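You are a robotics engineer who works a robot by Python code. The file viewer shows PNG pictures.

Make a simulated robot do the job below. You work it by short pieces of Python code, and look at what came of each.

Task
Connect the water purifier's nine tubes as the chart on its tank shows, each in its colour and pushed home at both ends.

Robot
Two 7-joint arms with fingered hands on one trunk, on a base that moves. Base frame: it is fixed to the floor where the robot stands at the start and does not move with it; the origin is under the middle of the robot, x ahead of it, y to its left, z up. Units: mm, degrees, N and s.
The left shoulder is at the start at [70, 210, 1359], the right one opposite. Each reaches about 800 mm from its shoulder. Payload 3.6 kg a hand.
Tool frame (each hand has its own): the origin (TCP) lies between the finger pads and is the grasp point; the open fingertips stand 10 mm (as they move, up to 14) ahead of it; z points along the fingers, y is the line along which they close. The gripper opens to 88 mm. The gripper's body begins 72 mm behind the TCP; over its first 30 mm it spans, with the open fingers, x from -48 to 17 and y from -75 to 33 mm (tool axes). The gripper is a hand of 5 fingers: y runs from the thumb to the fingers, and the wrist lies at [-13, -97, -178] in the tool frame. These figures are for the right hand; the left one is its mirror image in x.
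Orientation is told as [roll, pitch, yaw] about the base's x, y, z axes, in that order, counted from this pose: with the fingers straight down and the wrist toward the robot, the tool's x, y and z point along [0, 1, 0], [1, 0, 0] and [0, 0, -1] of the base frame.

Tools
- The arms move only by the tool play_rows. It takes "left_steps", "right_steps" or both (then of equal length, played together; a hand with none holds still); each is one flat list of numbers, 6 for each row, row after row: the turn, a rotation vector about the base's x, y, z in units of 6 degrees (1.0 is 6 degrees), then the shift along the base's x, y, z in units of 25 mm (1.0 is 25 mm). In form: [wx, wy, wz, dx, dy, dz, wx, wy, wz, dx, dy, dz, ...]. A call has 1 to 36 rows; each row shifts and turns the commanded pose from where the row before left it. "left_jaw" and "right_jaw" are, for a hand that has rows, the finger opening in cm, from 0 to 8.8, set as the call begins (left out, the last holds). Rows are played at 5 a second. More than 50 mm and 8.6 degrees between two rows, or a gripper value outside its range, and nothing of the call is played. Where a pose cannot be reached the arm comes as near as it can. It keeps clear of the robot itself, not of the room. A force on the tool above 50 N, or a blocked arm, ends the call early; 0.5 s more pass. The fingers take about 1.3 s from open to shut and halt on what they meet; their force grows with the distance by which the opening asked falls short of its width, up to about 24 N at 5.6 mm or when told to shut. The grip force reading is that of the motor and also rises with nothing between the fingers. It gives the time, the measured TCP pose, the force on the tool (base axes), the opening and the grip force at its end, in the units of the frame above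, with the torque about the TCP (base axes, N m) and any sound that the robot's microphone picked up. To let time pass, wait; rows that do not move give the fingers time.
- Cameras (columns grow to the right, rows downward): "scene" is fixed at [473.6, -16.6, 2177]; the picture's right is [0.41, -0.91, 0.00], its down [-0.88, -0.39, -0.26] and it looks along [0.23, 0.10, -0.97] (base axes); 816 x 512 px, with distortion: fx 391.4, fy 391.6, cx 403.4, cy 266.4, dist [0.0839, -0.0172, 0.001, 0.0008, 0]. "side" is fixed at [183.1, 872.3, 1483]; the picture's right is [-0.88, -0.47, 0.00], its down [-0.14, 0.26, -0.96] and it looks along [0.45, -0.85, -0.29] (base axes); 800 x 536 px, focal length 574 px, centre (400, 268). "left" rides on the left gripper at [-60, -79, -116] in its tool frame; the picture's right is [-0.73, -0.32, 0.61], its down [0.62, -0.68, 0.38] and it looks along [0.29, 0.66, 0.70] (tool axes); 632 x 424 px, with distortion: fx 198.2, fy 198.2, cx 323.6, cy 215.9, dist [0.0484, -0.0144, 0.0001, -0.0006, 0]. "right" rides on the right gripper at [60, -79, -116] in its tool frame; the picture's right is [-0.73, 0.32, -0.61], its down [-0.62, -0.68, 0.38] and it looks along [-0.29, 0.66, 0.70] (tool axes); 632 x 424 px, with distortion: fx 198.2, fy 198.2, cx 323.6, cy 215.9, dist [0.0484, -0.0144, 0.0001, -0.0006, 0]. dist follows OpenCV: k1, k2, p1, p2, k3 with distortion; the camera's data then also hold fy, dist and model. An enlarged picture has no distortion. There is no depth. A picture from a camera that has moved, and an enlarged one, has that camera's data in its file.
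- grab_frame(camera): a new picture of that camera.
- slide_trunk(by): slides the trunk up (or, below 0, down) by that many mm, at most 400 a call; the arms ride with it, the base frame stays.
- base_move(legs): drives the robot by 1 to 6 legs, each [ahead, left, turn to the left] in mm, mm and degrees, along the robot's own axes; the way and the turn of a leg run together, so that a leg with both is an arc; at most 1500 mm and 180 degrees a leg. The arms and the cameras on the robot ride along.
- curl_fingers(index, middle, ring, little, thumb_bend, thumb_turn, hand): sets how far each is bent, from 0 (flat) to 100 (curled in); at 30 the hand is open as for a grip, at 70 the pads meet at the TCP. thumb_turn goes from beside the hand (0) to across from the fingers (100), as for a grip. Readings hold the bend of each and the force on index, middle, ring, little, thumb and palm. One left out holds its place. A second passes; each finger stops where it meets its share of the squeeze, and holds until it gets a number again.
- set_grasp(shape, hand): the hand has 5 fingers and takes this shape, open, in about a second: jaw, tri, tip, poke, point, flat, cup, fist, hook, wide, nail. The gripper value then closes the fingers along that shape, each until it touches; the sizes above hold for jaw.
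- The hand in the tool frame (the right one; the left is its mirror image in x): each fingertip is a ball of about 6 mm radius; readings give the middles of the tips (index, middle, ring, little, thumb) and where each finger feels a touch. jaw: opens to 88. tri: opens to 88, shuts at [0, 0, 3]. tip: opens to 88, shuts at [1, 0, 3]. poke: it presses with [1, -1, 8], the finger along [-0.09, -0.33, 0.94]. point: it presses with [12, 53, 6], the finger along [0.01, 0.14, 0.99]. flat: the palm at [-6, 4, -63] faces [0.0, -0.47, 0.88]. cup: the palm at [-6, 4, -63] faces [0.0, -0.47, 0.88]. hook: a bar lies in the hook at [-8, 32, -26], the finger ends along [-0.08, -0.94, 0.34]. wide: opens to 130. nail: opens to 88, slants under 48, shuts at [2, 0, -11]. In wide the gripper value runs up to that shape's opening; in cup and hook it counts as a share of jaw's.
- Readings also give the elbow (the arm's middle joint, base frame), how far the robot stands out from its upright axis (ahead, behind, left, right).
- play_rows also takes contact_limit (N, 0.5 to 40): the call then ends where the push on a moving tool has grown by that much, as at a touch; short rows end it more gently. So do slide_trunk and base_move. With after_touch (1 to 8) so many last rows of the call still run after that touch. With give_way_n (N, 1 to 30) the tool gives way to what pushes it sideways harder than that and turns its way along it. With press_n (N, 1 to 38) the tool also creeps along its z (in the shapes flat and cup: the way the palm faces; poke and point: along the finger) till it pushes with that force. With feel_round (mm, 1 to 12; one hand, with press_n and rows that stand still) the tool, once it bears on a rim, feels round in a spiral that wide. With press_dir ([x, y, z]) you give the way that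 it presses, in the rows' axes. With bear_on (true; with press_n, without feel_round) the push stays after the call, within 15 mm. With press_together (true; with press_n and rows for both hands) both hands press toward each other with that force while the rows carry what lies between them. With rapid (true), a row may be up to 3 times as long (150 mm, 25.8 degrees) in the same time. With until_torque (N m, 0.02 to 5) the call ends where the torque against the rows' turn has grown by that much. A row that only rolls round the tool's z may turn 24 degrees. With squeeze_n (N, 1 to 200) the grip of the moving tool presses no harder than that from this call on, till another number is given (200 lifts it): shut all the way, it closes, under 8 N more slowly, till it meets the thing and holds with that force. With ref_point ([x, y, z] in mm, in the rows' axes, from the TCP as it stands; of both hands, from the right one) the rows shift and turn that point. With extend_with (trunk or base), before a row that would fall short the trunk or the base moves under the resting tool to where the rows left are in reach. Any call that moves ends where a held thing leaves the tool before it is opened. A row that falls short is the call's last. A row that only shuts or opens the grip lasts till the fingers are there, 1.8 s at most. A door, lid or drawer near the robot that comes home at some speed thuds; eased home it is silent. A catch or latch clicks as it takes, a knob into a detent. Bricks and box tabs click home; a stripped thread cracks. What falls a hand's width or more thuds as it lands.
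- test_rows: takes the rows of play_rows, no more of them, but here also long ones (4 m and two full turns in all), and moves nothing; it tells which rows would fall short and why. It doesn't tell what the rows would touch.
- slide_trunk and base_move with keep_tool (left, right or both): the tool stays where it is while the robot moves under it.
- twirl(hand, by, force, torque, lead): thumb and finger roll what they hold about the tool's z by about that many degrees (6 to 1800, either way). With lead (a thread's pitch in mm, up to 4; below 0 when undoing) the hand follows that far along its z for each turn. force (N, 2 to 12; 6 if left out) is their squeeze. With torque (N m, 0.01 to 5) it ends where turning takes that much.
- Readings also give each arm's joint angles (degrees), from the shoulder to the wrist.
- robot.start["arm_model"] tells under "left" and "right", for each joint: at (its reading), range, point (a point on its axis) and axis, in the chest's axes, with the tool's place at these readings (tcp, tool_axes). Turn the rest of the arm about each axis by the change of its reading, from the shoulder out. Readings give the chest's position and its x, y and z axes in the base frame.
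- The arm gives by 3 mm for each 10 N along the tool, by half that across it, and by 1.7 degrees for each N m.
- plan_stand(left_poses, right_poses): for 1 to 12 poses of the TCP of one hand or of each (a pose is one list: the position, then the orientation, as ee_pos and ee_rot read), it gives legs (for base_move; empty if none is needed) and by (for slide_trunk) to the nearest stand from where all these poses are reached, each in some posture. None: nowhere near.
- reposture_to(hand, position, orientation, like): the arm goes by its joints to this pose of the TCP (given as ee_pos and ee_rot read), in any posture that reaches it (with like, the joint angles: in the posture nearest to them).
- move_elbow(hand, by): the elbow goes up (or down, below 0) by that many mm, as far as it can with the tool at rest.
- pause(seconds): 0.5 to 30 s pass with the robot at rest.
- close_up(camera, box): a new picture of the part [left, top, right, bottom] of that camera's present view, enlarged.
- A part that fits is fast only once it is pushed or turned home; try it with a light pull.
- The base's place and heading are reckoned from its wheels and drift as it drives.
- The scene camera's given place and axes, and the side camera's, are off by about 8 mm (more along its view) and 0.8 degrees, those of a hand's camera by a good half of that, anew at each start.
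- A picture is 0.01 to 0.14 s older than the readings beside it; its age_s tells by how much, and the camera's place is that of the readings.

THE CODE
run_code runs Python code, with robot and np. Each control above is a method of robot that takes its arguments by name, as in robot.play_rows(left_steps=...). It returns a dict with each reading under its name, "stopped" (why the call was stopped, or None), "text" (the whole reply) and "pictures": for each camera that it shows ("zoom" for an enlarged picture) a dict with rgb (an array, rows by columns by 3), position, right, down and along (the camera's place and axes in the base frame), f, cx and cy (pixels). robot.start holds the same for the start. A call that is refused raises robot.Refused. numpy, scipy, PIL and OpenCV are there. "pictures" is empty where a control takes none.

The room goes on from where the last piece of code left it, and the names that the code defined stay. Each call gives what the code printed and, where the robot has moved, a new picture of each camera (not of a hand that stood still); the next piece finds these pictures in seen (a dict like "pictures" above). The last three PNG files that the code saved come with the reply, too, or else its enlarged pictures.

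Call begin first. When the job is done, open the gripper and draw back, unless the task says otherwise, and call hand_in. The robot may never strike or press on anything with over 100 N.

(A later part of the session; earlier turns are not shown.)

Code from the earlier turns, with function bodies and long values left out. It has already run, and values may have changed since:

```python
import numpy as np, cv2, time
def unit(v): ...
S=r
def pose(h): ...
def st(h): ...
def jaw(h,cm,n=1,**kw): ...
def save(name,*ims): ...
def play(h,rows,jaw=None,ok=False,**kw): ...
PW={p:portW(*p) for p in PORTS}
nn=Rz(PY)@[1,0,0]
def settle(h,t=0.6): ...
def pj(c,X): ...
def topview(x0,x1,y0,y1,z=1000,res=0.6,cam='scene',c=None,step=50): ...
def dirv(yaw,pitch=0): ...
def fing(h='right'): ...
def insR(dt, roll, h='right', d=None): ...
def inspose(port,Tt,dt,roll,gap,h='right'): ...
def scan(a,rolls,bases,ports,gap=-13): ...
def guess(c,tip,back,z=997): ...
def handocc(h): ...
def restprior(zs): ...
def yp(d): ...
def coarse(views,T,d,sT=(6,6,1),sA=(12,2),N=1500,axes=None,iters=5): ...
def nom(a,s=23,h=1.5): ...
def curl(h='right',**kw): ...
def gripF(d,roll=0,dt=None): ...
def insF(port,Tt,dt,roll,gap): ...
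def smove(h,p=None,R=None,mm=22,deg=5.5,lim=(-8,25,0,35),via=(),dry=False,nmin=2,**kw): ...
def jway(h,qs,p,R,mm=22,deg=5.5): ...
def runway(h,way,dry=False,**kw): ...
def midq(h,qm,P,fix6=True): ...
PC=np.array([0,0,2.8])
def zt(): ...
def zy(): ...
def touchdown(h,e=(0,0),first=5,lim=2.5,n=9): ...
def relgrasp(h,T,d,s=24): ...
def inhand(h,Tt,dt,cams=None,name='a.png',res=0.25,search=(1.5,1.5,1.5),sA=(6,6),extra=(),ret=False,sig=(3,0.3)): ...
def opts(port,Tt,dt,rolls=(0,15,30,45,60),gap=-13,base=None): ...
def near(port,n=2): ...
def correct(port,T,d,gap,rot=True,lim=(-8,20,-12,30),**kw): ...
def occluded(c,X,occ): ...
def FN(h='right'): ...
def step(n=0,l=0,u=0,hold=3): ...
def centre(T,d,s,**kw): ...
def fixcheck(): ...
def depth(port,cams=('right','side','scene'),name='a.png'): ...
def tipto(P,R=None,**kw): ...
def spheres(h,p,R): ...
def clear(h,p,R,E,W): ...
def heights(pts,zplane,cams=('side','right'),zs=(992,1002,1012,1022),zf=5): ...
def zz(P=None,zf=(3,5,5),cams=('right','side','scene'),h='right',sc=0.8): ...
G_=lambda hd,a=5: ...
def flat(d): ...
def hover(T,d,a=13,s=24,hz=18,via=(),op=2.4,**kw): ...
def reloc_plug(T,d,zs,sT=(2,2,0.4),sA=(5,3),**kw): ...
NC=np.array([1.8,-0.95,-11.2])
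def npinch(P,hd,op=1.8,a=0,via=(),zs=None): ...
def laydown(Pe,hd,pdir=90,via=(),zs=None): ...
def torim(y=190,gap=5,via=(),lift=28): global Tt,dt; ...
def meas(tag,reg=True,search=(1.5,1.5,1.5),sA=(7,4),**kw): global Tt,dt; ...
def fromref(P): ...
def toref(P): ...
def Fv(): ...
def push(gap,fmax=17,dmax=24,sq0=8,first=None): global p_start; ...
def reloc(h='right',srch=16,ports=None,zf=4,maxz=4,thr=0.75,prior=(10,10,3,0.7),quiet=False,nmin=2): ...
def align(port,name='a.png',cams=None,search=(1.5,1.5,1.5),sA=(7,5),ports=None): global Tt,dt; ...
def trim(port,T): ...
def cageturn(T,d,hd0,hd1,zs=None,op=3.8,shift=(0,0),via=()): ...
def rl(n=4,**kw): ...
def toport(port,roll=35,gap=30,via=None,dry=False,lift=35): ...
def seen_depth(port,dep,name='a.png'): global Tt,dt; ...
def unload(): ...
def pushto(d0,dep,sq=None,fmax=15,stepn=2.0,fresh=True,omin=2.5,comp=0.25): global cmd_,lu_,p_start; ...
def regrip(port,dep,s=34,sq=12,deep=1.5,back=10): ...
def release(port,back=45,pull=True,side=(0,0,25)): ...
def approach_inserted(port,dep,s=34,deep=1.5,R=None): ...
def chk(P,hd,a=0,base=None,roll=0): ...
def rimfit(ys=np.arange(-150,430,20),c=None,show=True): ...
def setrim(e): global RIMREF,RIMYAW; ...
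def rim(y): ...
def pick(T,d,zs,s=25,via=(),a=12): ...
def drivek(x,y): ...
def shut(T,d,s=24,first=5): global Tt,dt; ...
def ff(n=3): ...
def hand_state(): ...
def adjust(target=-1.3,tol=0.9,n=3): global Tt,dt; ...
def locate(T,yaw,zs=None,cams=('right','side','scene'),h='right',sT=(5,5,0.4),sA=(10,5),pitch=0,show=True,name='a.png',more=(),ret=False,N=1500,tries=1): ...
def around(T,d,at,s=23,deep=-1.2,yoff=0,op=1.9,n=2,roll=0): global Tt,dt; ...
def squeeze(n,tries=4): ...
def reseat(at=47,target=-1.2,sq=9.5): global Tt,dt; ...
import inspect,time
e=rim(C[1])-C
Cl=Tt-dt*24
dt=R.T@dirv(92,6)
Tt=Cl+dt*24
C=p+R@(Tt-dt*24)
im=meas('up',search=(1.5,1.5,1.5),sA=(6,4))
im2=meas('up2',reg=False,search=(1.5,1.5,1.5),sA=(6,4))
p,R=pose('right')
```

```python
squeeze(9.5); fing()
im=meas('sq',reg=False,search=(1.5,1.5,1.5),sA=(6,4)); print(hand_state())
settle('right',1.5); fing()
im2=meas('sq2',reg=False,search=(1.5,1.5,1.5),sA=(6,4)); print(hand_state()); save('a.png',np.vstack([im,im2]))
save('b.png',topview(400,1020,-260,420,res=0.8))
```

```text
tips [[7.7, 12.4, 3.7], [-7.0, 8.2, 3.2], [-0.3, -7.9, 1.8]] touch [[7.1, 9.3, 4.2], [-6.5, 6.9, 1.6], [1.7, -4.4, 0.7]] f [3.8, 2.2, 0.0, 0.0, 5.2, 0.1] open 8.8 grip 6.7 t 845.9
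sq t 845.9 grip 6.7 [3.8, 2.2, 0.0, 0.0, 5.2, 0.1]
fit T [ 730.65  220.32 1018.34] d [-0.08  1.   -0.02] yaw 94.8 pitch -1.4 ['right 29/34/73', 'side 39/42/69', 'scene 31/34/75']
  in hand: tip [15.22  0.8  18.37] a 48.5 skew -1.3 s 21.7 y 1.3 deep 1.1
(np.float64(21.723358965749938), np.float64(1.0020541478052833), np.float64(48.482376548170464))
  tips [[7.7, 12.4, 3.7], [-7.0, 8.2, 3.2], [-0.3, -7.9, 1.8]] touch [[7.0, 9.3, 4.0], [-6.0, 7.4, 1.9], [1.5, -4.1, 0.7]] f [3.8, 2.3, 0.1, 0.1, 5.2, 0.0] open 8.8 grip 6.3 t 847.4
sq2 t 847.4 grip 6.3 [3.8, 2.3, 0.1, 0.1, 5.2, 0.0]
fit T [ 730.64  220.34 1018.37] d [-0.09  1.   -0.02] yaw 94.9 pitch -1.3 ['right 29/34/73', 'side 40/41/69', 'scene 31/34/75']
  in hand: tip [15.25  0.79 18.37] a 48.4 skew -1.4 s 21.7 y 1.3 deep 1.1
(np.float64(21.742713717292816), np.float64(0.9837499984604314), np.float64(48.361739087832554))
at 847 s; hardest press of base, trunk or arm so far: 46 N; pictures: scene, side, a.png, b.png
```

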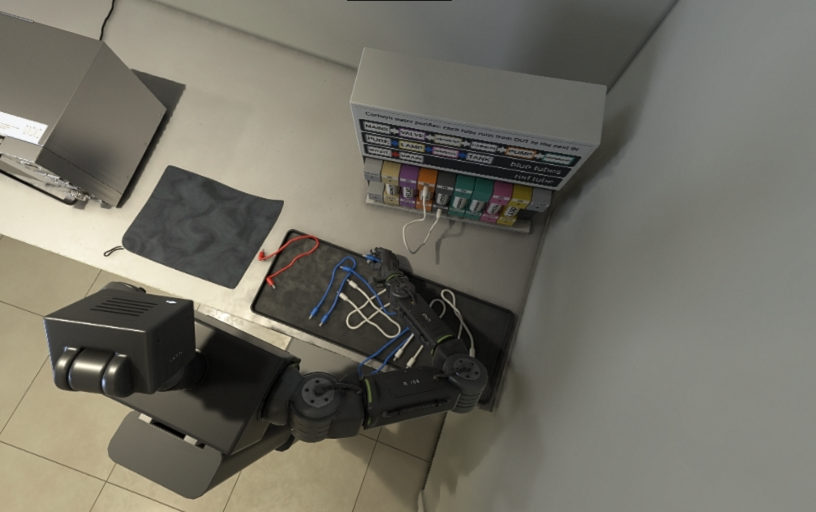

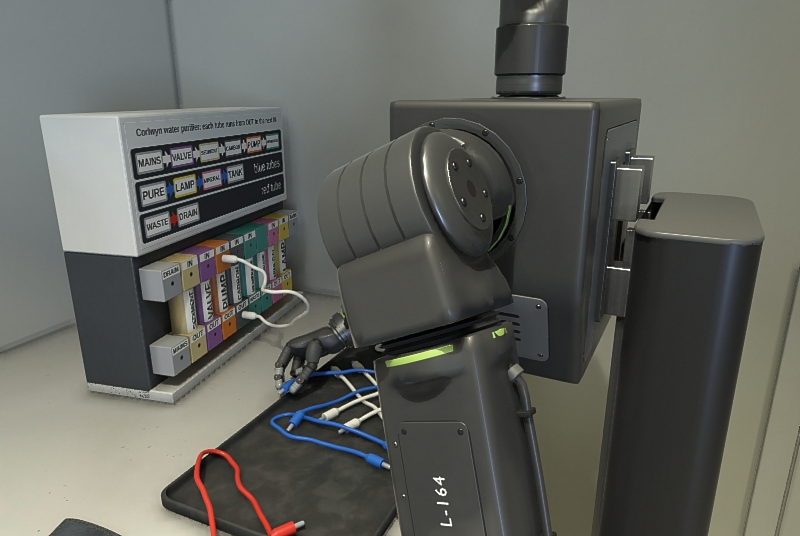

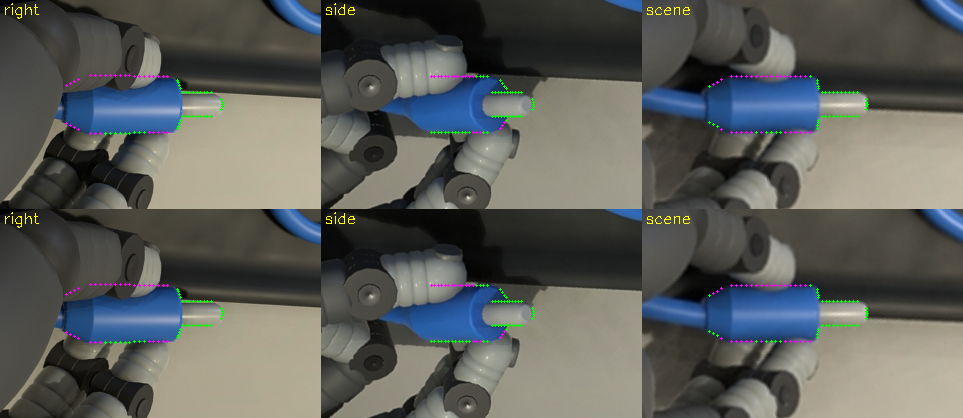

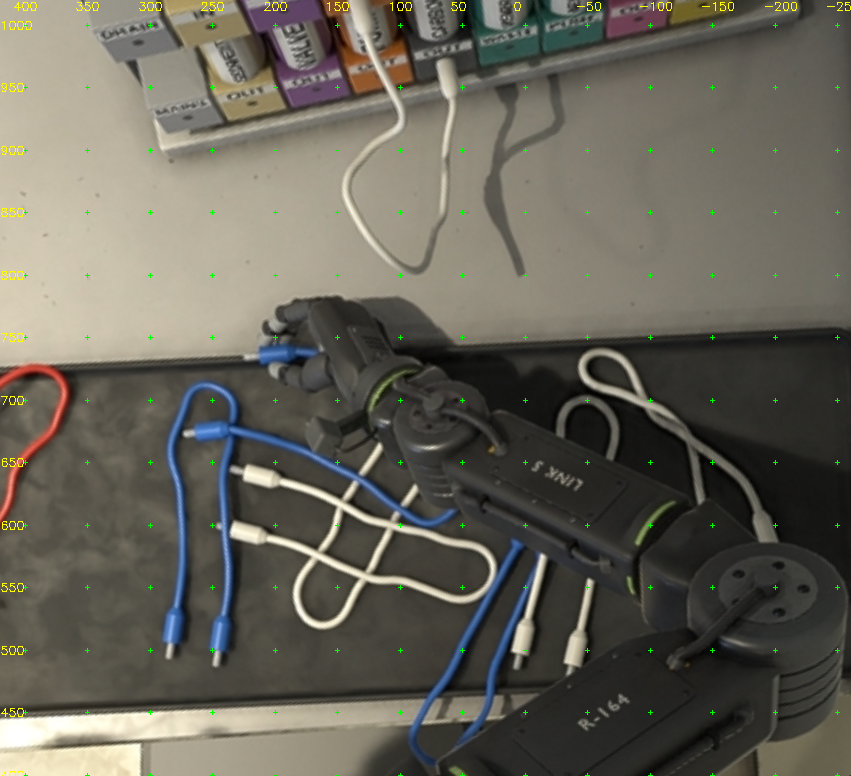

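```python
play('right',[[0]*6]*3,0,squeeze_n=10); fing()
im=meas('sq',reg=False,search=(1.5,1.5,1.5),sA=(6,4)); print(hand_state()); save('a.png',im)
```

```text
tips [[7.7, 12.4, 3.7], [-7.0, 8.2, 3.2], [-0.3, -7.9, 1.8]] touch [[7.3, 9.1, 4.0], [-5.7, 6.9, 1.9], [0.9, -3.5, 1.3]] f [3.8, 2.2, 0.0, 0.0, 5.2, 0.0] open 8.8 grip 7.0 t 848.1
sq t 848.1 grip 7.0 [3.8, 2.2, 0.0, 0.0, 5.2, 0.0]
fit T [ 730.64  220.33 1018.36] d [-0.09  1.   -0.02] yaw 94.9 pitch -1.3 ['right 29/34/73', 'side 36/41/69', 'scene 32/35/75']
  in hand: tip [15.24  0.79 18.37] a 48.4 skew -1.4 s 21.7 y 1.3 deep 1.1
(np.float64(21.73528413059568), np.float64(0.9877093580802679), np.float64(48.400545159179664))
at 848 s; hardest press of base, trunk or arm so far: 46 N; pictures: scene, side, a.png
```

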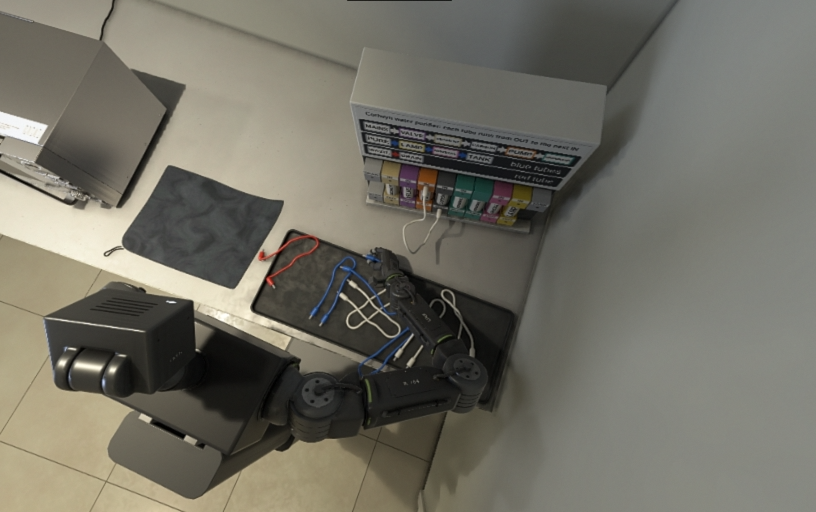

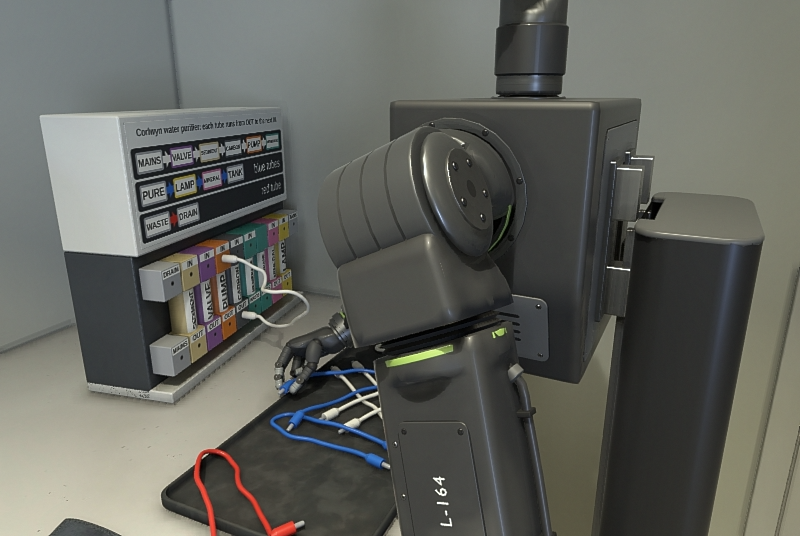

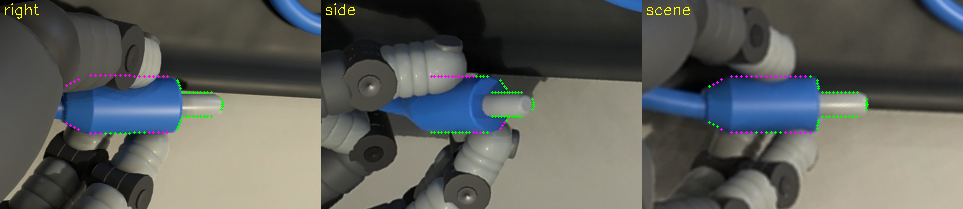

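```python
def contacts():
    u_=unit([dt[2],0,-dt[0]]); u_=unit(u_-dt*(u_@dt)); y_=np.cross(u_,dt); y_*=np.sign(y_[1])
    out=[]
    for nm,i in (('I',0),('M',1),('R',2),('L',3),('T',4)):
        q=np.array(S['right_fingertips'][i])-Tt; s=-q@dt; out.append('%s s%.1f y%.1f up%.1f r%.1f ang%.0f'%(nm,s,q@y_,q@u_,np.hypot(q@y_,q@u_),np.degrees(np.arctan2(q@u_,abs(q@y_)))))
    print('  tips:',' | '.join(out))
    out=[]
    for t in S.get('right_touch',[]):
        if t:
            q=np.array(t)-Tt; out.append('s%.1f y%.1f up%.1f ang%.0f'%(-q@dt,q@y_,q@u_,np.degrees(np.arctan2(q@u_,abs(q@y_)))))
    print('  touch:',' | '.join(out))
contacts(); print(PC,NC); print({k:v for k,v in S.items() if k.startswith('right_') and ('bend' in k or 'curl' in k or 'finger' in k or 'shape' in k)})
```

```text
tips: I s16.3 y11.2 up4.1 r11.9 ang20 | M s26.3 y6.8 up-6.6 r9.4 ang-44 | R s78.8 y-6.3 up21.6 r22.5 ang74 | L s88.6 y-8.3 up16.6 r18.5 ang64 | T s22.5 y-9.2 up-0.6 r9.3 ang-4
  touch: s16.2 y7.9 up3.6 ang25 | s26.4 y5.5 up-4.7 ang-41 | s22.2 y-4.8 up0.6 ang7
[0.  0.  2.8] [  1.8   -0.95 -11.2 ]
{'right_shape': 'tri', 'right_bend': [63.0, 67.0, 100.0, 100.0, 66.0, 100.0], 'right_finger forces': [3.8, 2.2, 0.0, 0.0, 5.2, 0.0], 'right_fingertips': [[7.7, 12.4, 3.7], [-7.0, 8.2, 3.2], [-21.0, -3.6, -55.0], [-31.3, -5.3, -59.0], [-0.3, -7.9, 1.8]]}
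at 848 s; hardest press of base, trunk or arm so far: 46 N; pictures: none, as the robot has not moved
```

```python
p,R=pose('right')
smove('right',p+[-5,-15,45],R,mm=10); fing()
im=meas('lift',reg=False,search=(1.5,1.5,1.5),sA=(8,4)); print(hand_state()); contacts(); save('a.png',im)
save('b.png',*zz(p+[-40,-40,20],zf=(1.2,3,3.5)))
```

```text
tips [[7.6, 12.1, 4.6], [-7.0, 8.2, 3.2], [-0.3, -7.9, 1.8]] touch [[6.8, 7.7, 4.1], [-4.8, 6.7, 1.2], [1.3, -5.0, 0.7]] f [3.9, 2.2, 0.0, 0.1, 5.4, 0.1] open 8.6 grip 6.8 t 849.9
lift t 849.9 grip 6.8 [3.9, 2.2, 0.0, 0.1, 5.4, 0.1]
fit T [ 724.48  204.49 1064.7 ] d [-0.12  0.99  0.03] yaw 96.7 pitch 1.6 ['right 9/11/73', 'side 48/49/69', 'scene 31/34/75']
  in hand: tip [17.02  1.17 17.45] a 45.5 skew -3.2 s 22.3 y 2.4 deep 1.9
(np.float64(22.28069747070961), np.float64(1.882780838603046), np.float64(45.48058470661689))
  tips: I s16.3 y10.0 up2.3 r10.3 ang13 | M s27.3 y5.5 up-7.1 r9.0 ang-52 | R s77.9 y-9.1 up23.7 r25.4 ang69 | L s87.9 y-11.3 up19.1 r22.3 ang59 | T s22.8 y-10.3 up-1.4 r10.4 ang-8
  touch: s17.0 y5.6 up2.1 ang20 | s27.1 y4.0 up-4.2 ang-46 | s22.6 y-7.4 up0.5 ang4
at 850 s; hardest press of base, trunk or arm so far: 46 N; pictures: scene, right, side, a.png, b.png
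```

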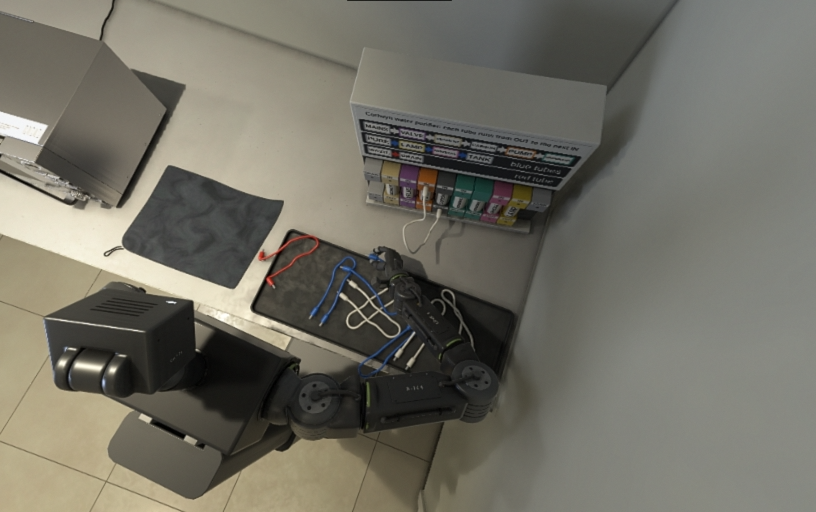

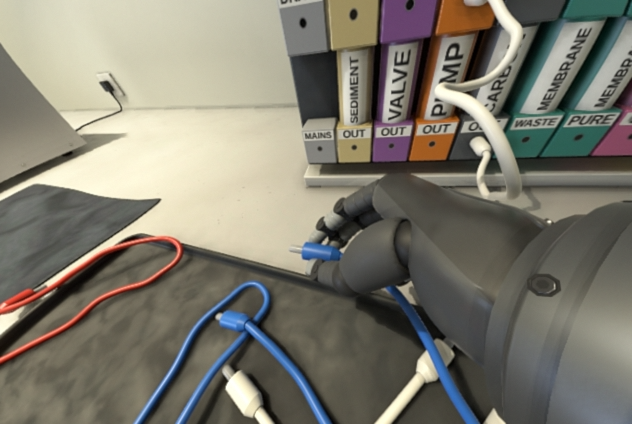

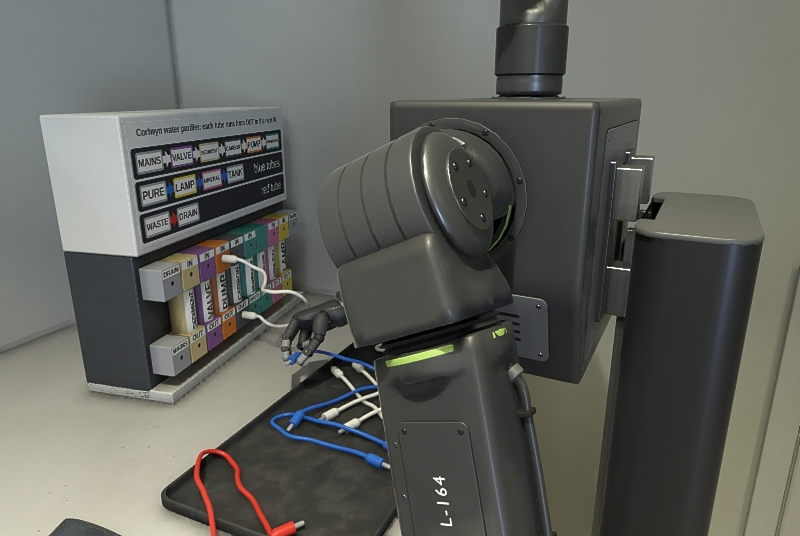

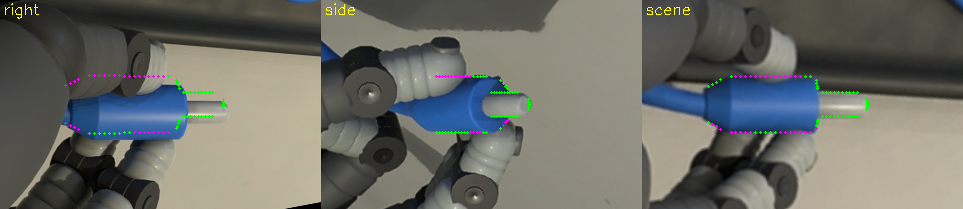

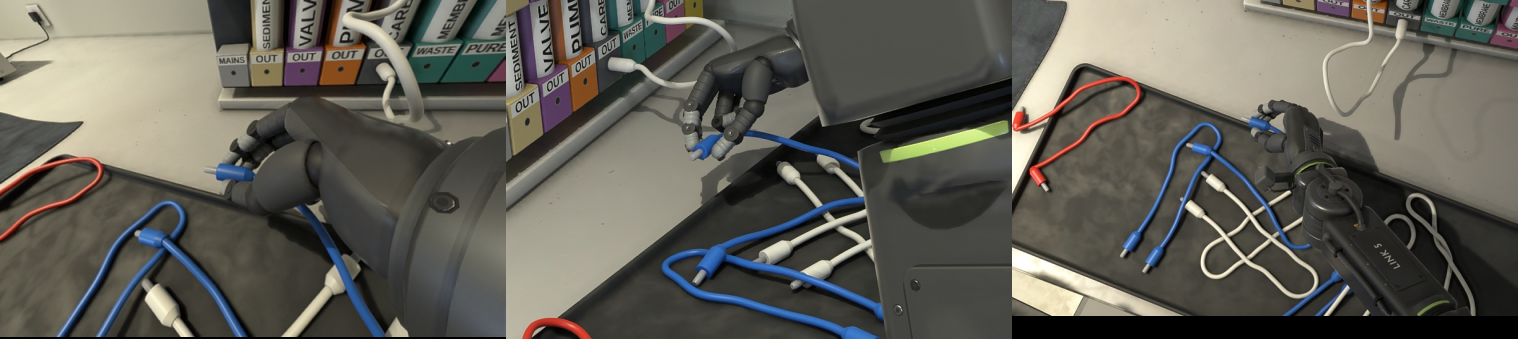

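```python
p,R=pose('right')
smove('right',p+[-25,-20,50],R,mm=12); fing()
im=meas('lift',search=(1.5,1.5,1.5),sA=(8,4)); print(hand_state()); contacts(); save('a.png',im)
save('b.png',*zz(p+[-60,-40,20],zf=(1.2,3,3.5)))
```

```text
tips [[7.6, 12.1, 4.6], [-7.0, 8.2, 3.2], [-0.3, -7.9, 1.8]] touch [[6.3, 8.8, 3.5], [-5.1, 6.8, 1.0], [1.5, -5.3, 1.1]] f [3.9, 2.4, 0.1, 0.0, 5.3, 0.0] open 8.6 grip 7.4 t 852.3
reloc [('T2', 0.97), ('T1', 0.98), ('T0', 0.99)] change [-0.95  1.54  0.7  -0.01] rms 0.03
lift t 852.3 grip 7.4 [3.9, 2.4, 0.1, 0.0, 5.3, 0.0]
fit T [ 699.25  186.07 1115.93] d [-0.1   0.99  0.05] yaw 95.7 pitch 2.7 ['right 31/38/73', 'side 48/55/69', 'scene 47/48/75']
  in hand: tip [17.7   0.28 17.68] a 44.3 skew -2.2 s 23.0 y 1.2 deep 1.7
(np.float64(23.031789575102753), np.float64(1.745511765200046), np.float64(44.34109136273917))
  tips: I s16.8 y11.2 up2.3 r11.4 ang12 | M s28.1 y6.8 up-6.9 r9.7 ang-45 | R s78.3 y-6.9 up24.9 r25.9 ang74 | L s88.4 y-9.0 up20.6 r22.5 ang66 | T s23.6 y-9.1 up-1.2 r9.2 ang-8
  touch: s18.4 y7.8 up2.2 ang16 | s28.2 y5.4 up-4.0 ang-36 | s22.9 y-6.5 up0.5 ang5
at 852 s; hardest press of base, trunk or arm so far: 46 N; pictures: scene, right, side, a.png, b.png
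```

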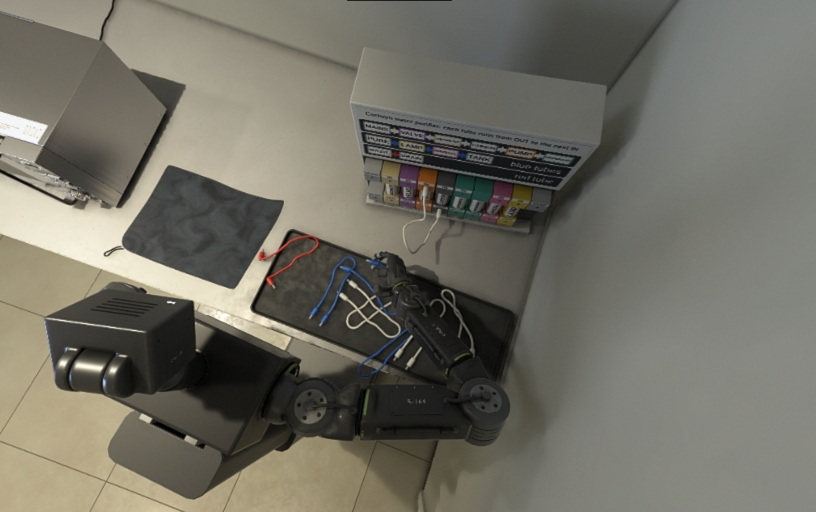

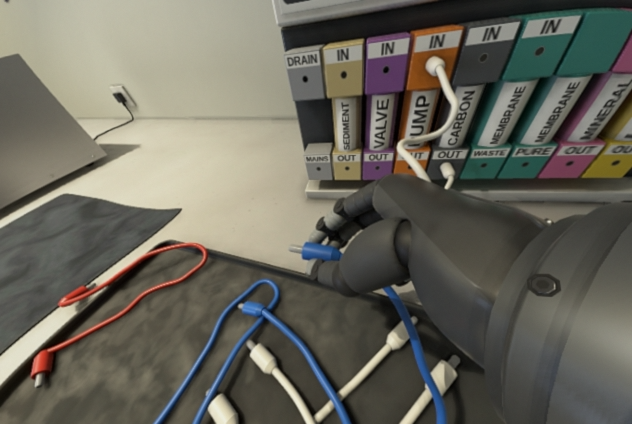

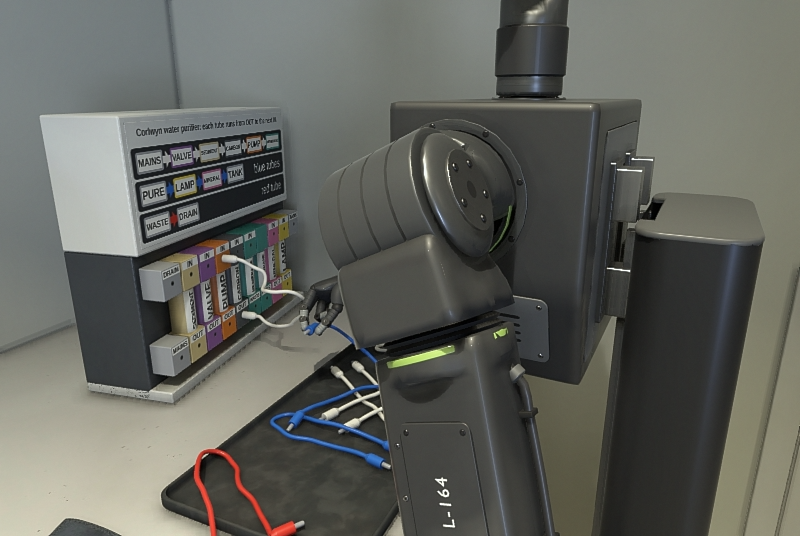

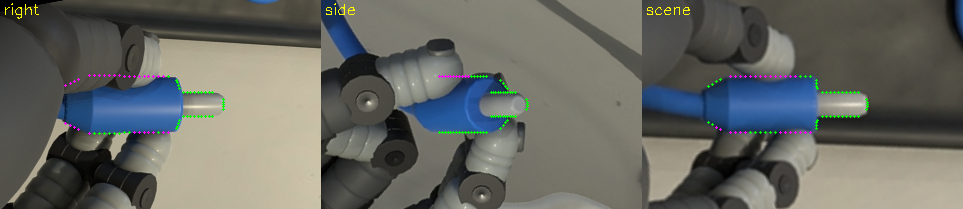

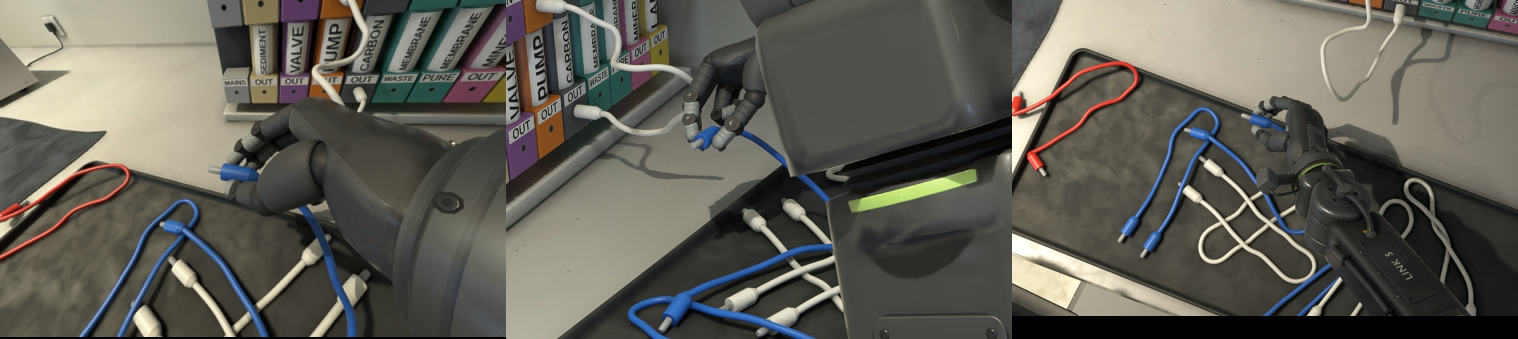

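```python
def pp(C,hd,pitch=0,roll=0):
    R=insR(dt,roll,d=dirv(hd,pitch)); return np.array(C,float)-R@(Tt-dt*24),R
w1=pp([705,80,1100],62,12,5); w2=pp([740,-40,1085],25,12,12)
smove('right',*w2,via=[w1],dry=True)
smove('right',*w2,via=[w1],mm=20); fing()
im=meas('mid',search=(1.5,1.5,1.5),sA=(8,4)); print(hand_state()); contacts(); save('a.png',im)
p,R=pose('right'); save('b.png',*zz(p+[-40,60,-40],zf=(1.0,3,3)))
```

```text
rows 15 clear [ 73.89 118.66 184.48  38.64] margin 1 [ -4.74  78.55 -33.79 125.18  -7.46 -49.99 171.  ] [ 362.2  -204.04 1319.4 ] every row is in reach
  tips [[7.6, 12.1, 4.6], [-7.2, 8.4, 3.8], [-1.4, -8.6, 1.8]] touch [[6.2, 8.4, 3.6], [-5.2, 5.5, -0.8], [0.4, -4.3, 1.0]] f [4.7, 2.1, 0.1, 0.1, 5.7, 0.0] open 7.4 grip 6.6 t 855.8
reloc [('T4', 0.8), ('T5', 0.92), ('T7', 0.98), ('B5', 0.96)] change [-0.09  0.43  0.3  -0.01] rms 0.02
mid t 855.8 grip 6.6 [4.7, 2.1, 0.1, 0.1, 5.7, 0.0]
fit T [ 761.08  -27.81 1088.76] d [0.86 0.5  0.12] yaw 30.5 pitch 6.9 ['right 32/37/73', 'side 0/0/77', 'scene 44/44/75']
  in hand: tip [17.72 -0.34 19.09] a 50.0 skew -6.4 s 23.8 y 2.3 deep 3.1
(np.float64(23.760269498980428), np.float64(3.395801069260994), np.float64(50.00093950251328))
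  tips: I s18.9 y10.4 up1.6 r10.5 ang9 | M s28.5 y5.6 up-9.3 r10.8 ang-59 | R s80.8 y-12.3 up18.0 r21.8 ang56 | L s90.2 y-15.1 up12.6 r19.7 ang40 | T s24.5 y-11.1 up-3.5 r11.6 ang-18
  touch: s20.1 y6.5 up1.1 ang10 | s30.4 y2.5 up-4.8 ang-63 | s24.4 y-6.7 up-1.6 ang-14
at 860 s; hardest press of base, trunk or arm so far: 46 N; pictures: scene, right, side, a.png, b.png
```

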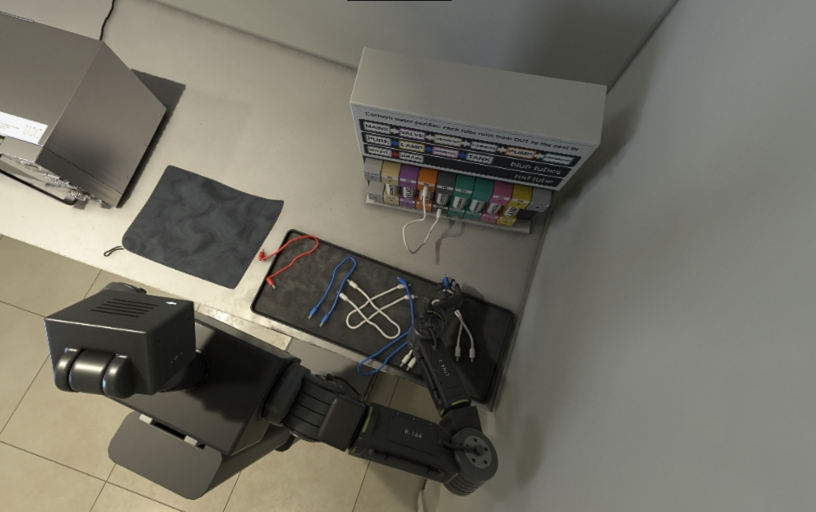

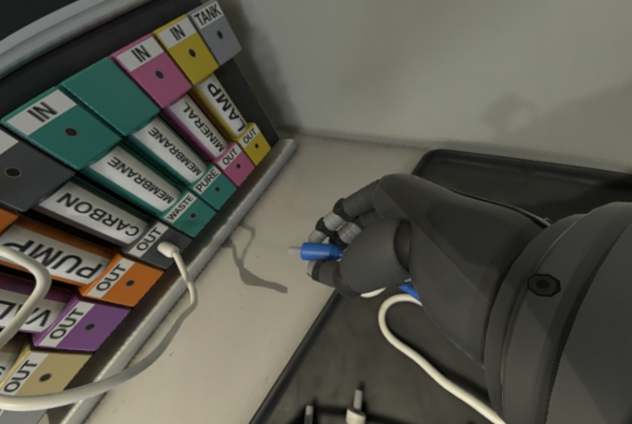

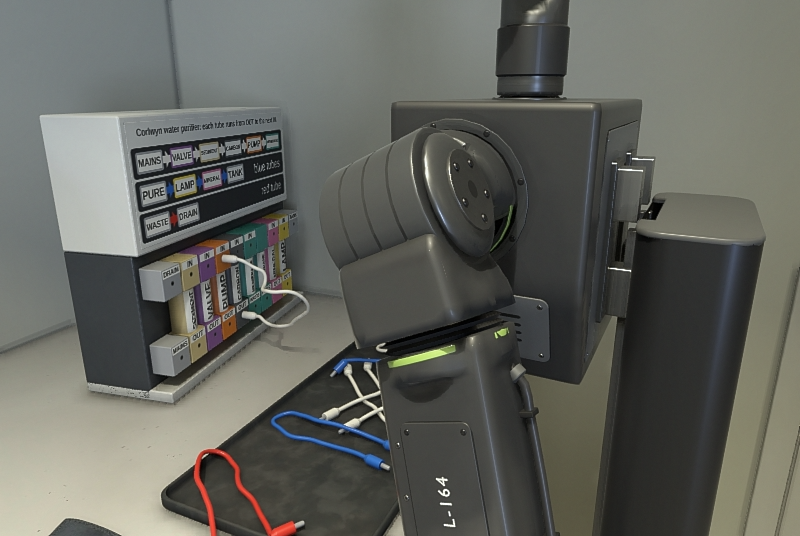

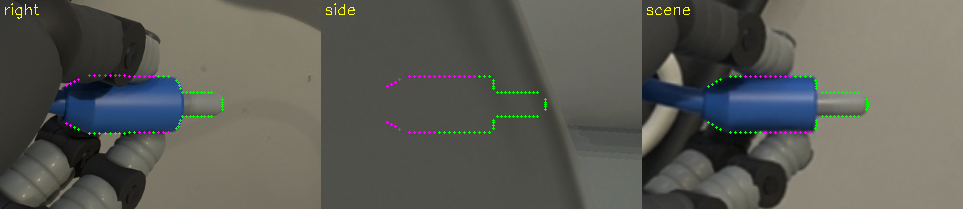

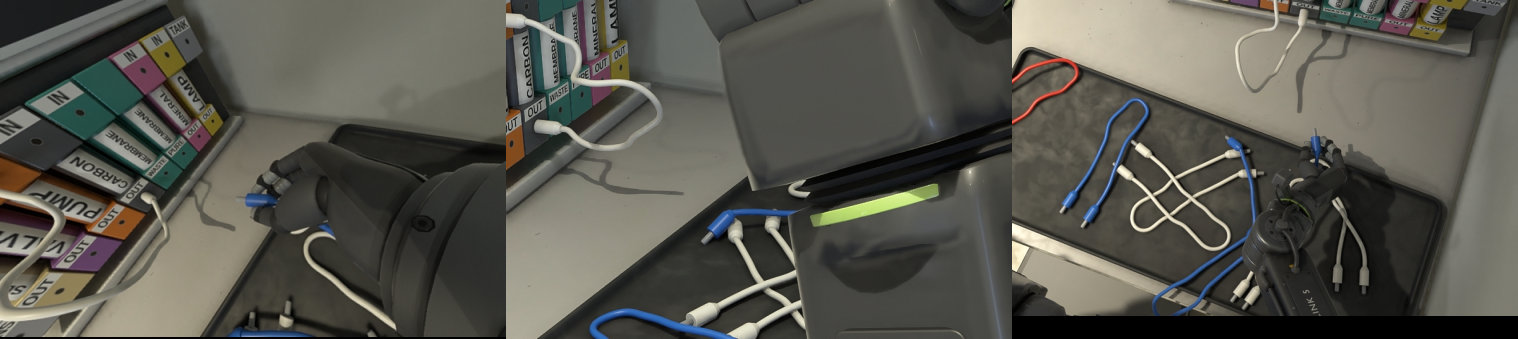

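```python
port=('B',8)
w1=pp(PW[port]-nn*125+[0,0,12],16,4,20)
toport(port,roll=22,gap=16,via=[w1]); fing()
T,d=align(port,sA=(10,6),search=(2,2,2)); print(hand_state()); contacts()
```

```text
>> stopped in row 10 (right hand): the held thing left the tool; the commanded pose is now the measured one
Traceback (most recent call last):
  File "code134", line 4, in toport
    smove('right',p1,R1,via=via,dry=dry)
    ~~~~~^^^^^^^^^^^^^^^^^^^^^^^^^^^^^^^
  File "code66", line 18, in smove
    r=play(h,rows,**kw); guard(h); p1,R1=pose(h); e=np.linalg.norm(p1-p); ea=ang(R1,R)
  File "code9", line 17, in play
    r=upd(robot.play_rows(**a,**kw),ok)
  File "code9", line 11, in upd
    if (r.get('stopped') and not ok) or bad: raise Halt(str(r.get('stopped')))
                                             ^^^^^^^^^^^^^^^^^^^^^^^^^^^^^^^^^
Halt: stopped in row 10 (right hand): the held thing left the tool; the commanded pose is now the measured one
at 866 s; hardest press of base, trunk or arm so far: 46 N; pictures: scene, right, side
```

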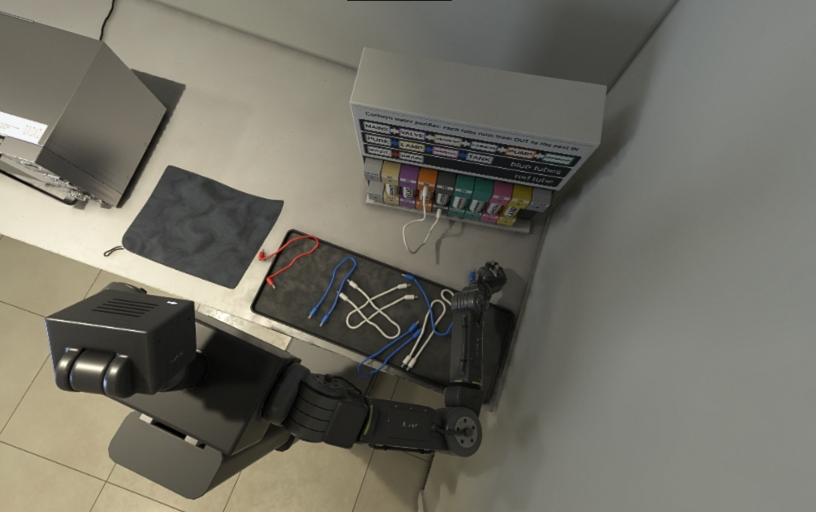

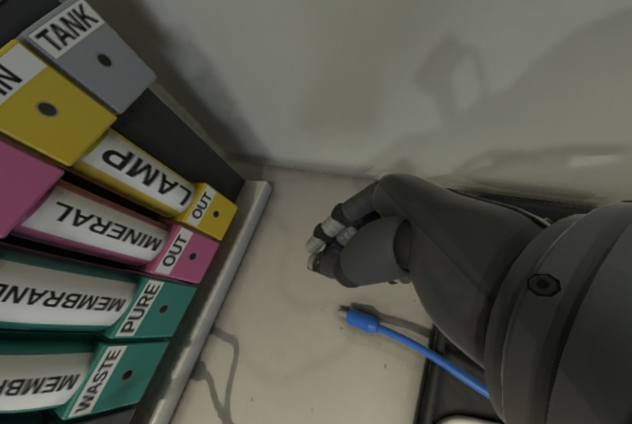

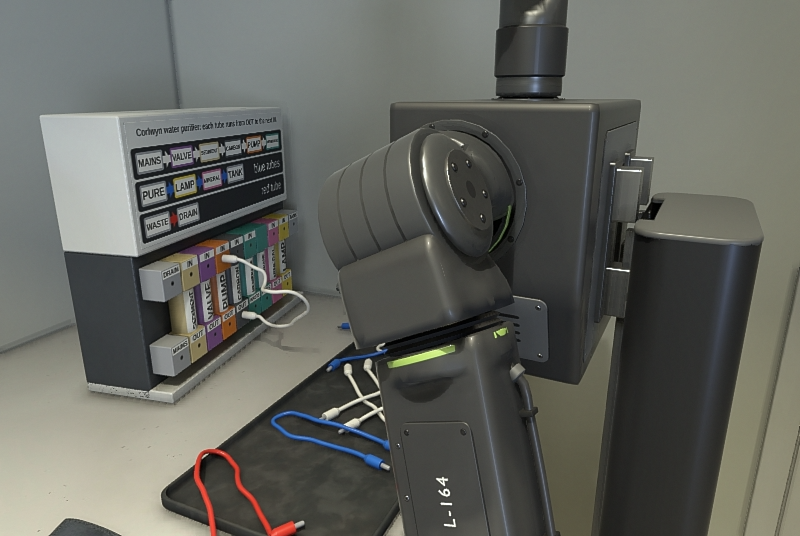

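```python
import linecache,re
ks=sorted([k for k in linecache.cache if re.fullmatch(r'code\d+',k)],key=lambda k:int(k[4:]))
print(len(ks))
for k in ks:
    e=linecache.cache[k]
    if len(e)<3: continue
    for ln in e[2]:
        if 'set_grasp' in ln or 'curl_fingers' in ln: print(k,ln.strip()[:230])
save('a.png',topview(400,1020,-280,420,res=0.8))
```

```text
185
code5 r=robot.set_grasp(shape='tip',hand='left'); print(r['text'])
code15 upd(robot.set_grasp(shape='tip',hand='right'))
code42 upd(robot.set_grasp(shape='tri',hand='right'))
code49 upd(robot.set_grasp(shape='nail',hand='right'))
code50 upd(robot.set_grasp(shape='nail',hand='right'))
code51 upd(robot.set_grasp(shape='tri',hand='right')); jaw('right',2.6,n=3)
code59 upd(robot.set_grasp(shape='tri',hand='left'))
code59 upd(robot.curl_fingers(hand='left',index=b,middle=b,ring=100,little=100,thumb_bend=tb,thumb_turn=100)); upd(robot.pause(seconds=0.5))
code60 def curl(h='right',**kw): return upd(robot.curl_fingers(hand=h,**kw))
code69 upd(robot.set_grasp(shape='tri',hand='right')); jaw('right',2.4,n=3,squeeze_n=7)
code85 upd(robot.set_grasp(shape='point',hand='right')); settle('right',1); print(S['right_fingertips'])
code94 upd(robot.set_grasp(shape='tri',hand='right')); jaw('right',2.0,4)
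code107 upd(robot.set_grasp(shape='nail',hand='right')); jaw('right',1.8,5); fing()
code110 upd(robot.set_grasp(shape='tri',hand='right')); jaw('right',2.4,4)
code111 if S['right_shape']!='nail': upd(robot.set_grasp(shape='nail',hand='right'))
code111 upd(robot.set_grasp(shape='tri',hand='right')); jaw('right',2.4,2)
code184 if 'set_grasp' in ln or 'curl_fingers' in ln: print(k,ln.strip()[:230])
at 866 s; hardest press of base, trunk or arm so far: 46 N; pictures: a.png
```

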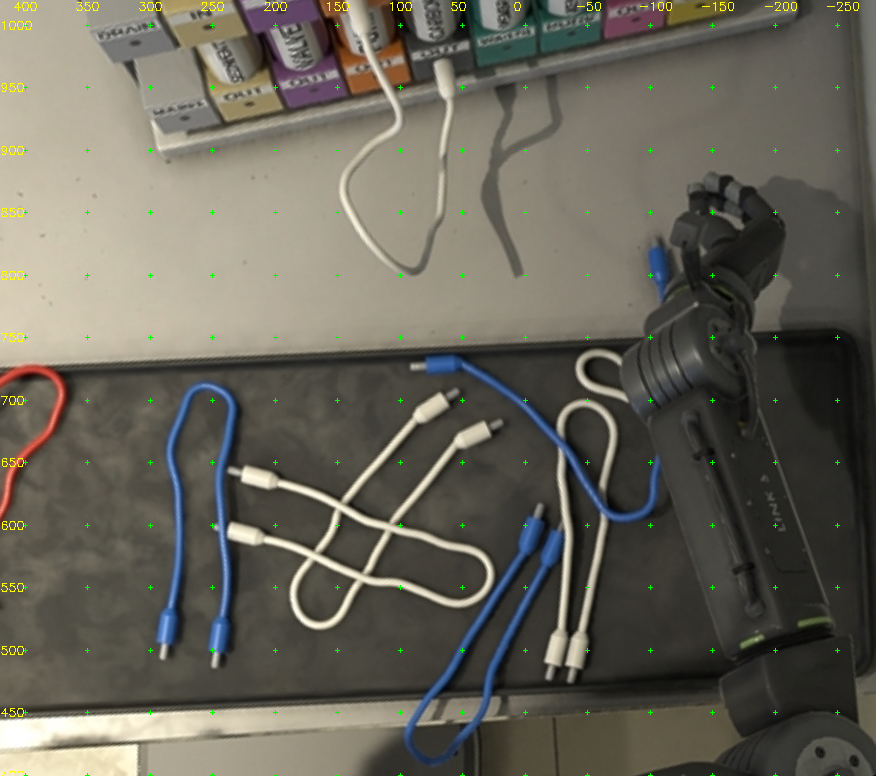

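```python
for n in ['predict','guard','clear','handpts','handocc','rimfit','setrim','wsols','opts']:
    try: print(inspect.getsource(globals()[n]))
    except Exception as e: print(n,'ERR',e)
st('right')
for hd in (5,15,30,45):
    chk([810,-108,996],hd,12)
for hd in (20,35,50):
    for a in (12,40): chk([755,-90,1014],hd,a)
```

```text
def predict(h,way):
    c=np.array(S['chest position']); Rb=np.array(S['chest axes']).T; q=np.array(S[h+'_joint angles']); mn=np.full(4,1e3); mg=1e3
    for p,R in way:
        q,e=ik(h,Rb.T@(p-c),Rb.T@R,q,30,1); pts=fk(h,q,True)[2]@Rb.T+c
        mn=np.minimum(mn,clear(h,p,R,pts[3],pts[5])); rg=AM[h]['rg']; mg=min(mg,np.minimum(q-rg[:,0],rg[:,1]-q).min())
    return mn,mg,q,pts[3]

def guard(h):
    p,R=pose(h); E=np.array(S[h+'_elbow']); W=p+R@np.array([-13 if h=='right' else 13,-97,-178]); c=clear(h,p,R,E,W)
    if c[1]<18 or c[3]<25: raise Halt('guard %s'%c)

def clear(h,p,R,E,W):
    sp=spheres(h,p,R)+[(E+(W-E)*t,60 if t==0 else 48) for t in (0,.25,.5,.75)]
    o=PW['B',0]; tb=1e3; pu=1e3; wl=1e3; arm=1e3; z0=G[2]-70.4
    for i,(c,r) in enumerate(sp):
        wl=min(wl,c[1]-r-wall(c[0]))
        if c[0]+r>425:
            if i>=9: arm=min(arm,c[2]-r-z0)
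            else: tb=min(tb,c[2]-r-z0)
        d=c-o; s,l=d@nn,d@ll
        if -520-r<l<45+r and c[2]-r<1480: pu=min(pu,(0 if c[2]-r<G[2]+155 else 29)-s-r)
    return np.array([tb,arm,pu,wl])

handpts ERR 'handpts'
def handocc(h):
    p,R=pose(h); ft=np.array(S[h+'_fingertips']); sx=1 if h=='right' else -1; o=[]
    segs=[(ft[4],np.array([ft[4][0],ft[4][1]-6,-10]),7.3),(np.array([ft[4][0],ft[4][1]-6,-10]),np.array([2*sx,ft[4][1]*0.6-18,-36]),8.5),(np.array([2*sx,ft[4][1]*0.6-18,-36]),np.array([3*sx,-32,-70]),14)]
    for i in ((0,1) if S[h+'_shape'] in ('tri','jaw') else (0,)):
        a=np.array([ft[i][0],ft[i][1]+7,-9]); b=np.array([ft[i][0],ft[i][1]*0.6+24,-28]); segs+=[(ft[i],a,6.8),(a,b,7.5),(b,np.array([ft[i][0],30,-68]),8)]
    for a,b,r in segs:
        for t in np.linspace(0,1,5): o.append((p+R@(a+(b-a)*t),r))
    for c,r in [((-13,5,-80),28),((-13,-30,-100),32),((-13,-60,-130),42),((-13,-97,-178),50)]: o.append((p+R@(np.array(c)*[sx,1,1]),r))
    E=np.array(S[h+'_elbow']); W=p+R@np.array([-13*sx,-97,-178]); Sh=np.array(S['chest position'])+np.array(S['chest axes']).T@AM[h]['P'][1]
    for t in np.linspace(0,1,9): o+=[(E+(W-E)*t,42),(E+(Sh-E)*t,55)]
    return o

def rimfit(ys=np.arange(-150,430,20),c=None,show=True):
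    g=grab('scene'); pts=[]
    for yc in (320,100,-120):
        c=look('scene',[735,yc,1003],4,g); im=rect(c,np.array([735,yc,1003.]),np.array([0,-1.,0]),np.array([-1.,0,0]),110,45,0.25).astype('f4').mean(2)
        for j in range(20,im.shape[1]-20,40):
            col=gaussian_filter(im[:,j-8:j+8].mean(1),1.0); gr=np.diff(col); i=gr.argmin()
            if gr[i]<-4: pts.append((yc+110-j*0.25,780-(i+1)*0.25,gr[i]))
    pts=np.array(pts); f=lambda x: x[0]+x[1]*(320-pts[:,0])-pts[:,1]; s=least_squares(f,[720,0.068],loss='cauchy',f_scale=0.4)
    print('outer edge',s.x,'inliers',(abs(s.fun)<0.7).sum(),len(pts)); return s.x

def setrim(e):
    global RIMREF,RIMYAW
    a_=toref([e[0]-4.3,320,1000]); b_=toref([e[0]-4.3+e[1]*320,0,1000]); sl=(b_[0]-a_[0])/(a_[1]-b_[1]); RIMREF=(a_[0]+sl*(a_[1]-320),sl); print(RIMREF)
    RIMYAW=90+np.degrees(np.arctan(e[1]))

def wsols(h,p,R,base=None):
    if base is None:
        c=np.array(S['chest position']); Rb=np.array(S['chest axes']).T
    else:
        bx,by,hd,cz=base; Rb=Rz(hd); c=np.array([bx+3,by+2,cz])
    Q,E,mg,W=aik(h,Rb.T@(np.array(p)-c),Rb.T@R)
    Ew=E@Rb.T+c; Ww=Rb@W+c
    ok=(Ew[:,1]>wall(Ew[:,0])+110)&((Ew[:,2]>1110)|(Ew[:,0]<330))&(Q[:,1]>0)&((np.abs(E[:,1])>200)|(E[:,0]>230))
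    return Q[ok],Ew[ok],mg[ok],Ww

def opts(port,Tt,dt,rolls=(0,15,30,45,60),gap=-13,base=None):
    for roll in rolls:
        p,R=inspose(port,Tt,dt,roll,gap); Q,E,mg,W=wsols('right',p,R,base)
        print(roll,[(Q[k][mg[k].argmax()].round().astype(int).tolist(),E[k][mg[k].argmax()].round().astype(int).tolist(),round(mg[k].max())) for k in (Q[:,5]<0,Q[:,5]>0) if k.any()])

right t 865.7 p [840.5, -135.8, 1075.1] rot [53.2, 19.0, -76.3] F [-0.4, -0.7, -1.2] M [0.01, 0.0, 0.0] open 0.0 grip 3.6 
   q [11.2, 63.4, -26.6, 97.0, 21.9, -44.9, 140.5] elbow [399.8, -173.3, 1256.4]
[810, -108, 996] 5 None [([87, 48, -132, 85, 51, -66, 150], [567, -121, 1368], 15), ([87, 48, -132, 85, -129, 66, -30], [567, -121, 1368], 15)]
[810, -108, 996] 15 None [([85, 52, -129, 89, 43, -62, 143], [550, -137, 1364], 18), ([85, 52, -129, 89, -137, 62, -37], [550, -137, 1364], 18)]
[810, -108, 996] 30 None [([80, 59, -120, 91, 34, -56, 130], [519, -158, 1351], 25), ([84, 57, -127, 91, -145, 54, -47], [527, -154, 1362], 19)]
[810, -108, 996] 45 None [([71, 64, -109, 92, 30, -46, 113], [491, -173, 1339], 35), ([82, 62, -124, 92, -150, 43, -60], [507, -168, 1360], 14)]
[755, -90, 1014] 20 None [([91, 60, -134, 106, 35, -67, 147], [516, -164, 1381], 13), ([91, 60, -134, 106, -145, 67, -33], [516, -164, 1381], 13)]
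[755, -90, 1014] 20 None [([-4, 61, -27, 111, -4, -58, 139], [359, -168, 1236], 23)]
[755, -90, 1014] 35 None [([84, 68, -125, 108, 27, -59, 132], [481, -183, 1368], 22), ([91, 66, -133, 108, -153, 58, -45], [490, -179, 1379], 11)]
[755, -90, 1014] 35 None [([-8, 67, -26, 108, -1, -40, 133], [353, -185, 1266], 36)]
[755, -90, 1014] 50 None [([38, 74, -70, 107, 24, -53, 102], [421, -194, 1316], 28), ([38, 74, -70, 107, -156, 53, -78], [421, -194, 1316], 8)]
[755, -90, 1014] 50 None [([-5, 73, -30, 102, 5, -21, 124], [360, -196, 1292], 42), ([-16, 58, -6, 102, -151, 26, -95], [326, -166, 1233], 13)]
at 866 s; hardest press of base, trunk or arm so far: 46 N; pictures: none, as the robot has not moved
```

```python
jaw('right',2.4,2,squeeze_n=6)
smove('right',[800,-105,1075],G_(15,25)); st('right'); rl()
T,d=locate([828,-105,997],5,None,pitch=-3,sT=(5,5,2),sA=(10,6),N=6000,name='b.png')
e=rimfit(); print(rim(0),rim(-100))
save('a.png',*zz([790,-108,1000],zf=(2,5,5)))
```

```text
right t 869.1 p [799.0, -104.4, 1075.6] rot [24.9, 0.0, -75.0] F [-0.7, 0.9, -0.4] M [0.0, 0.02, 0.03] open 25.4 grip 0.1 
   q [22.7, 61.4, -37.6, 107.5, 18.1, -79.8, 121.0] elbow [431.1, -163.6, 1257.0]
reloc [('B6', 0.94), ('B7', 0.98), ('B8', 0.98)] change [-0.02 -0.71  0.22 -0.05] rms 0.04
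fit T [ 832.11 -104.49  993.81] d [ 0.97  0.12 -0.22] yaw 6.8 pitch -12.8 ['right 54/55/73', 'side 47/53/69', 'scene 7/17/71']
outer edge [729.92   0.05] inliers 48 56
[ 740.43   -0.   1007.69] [ 745.08 -100.   1007.69]
at 869 s; hardest press of base, trunk or arm so far: 46 N; pictures: scene, right, side, b.png, a.png
```

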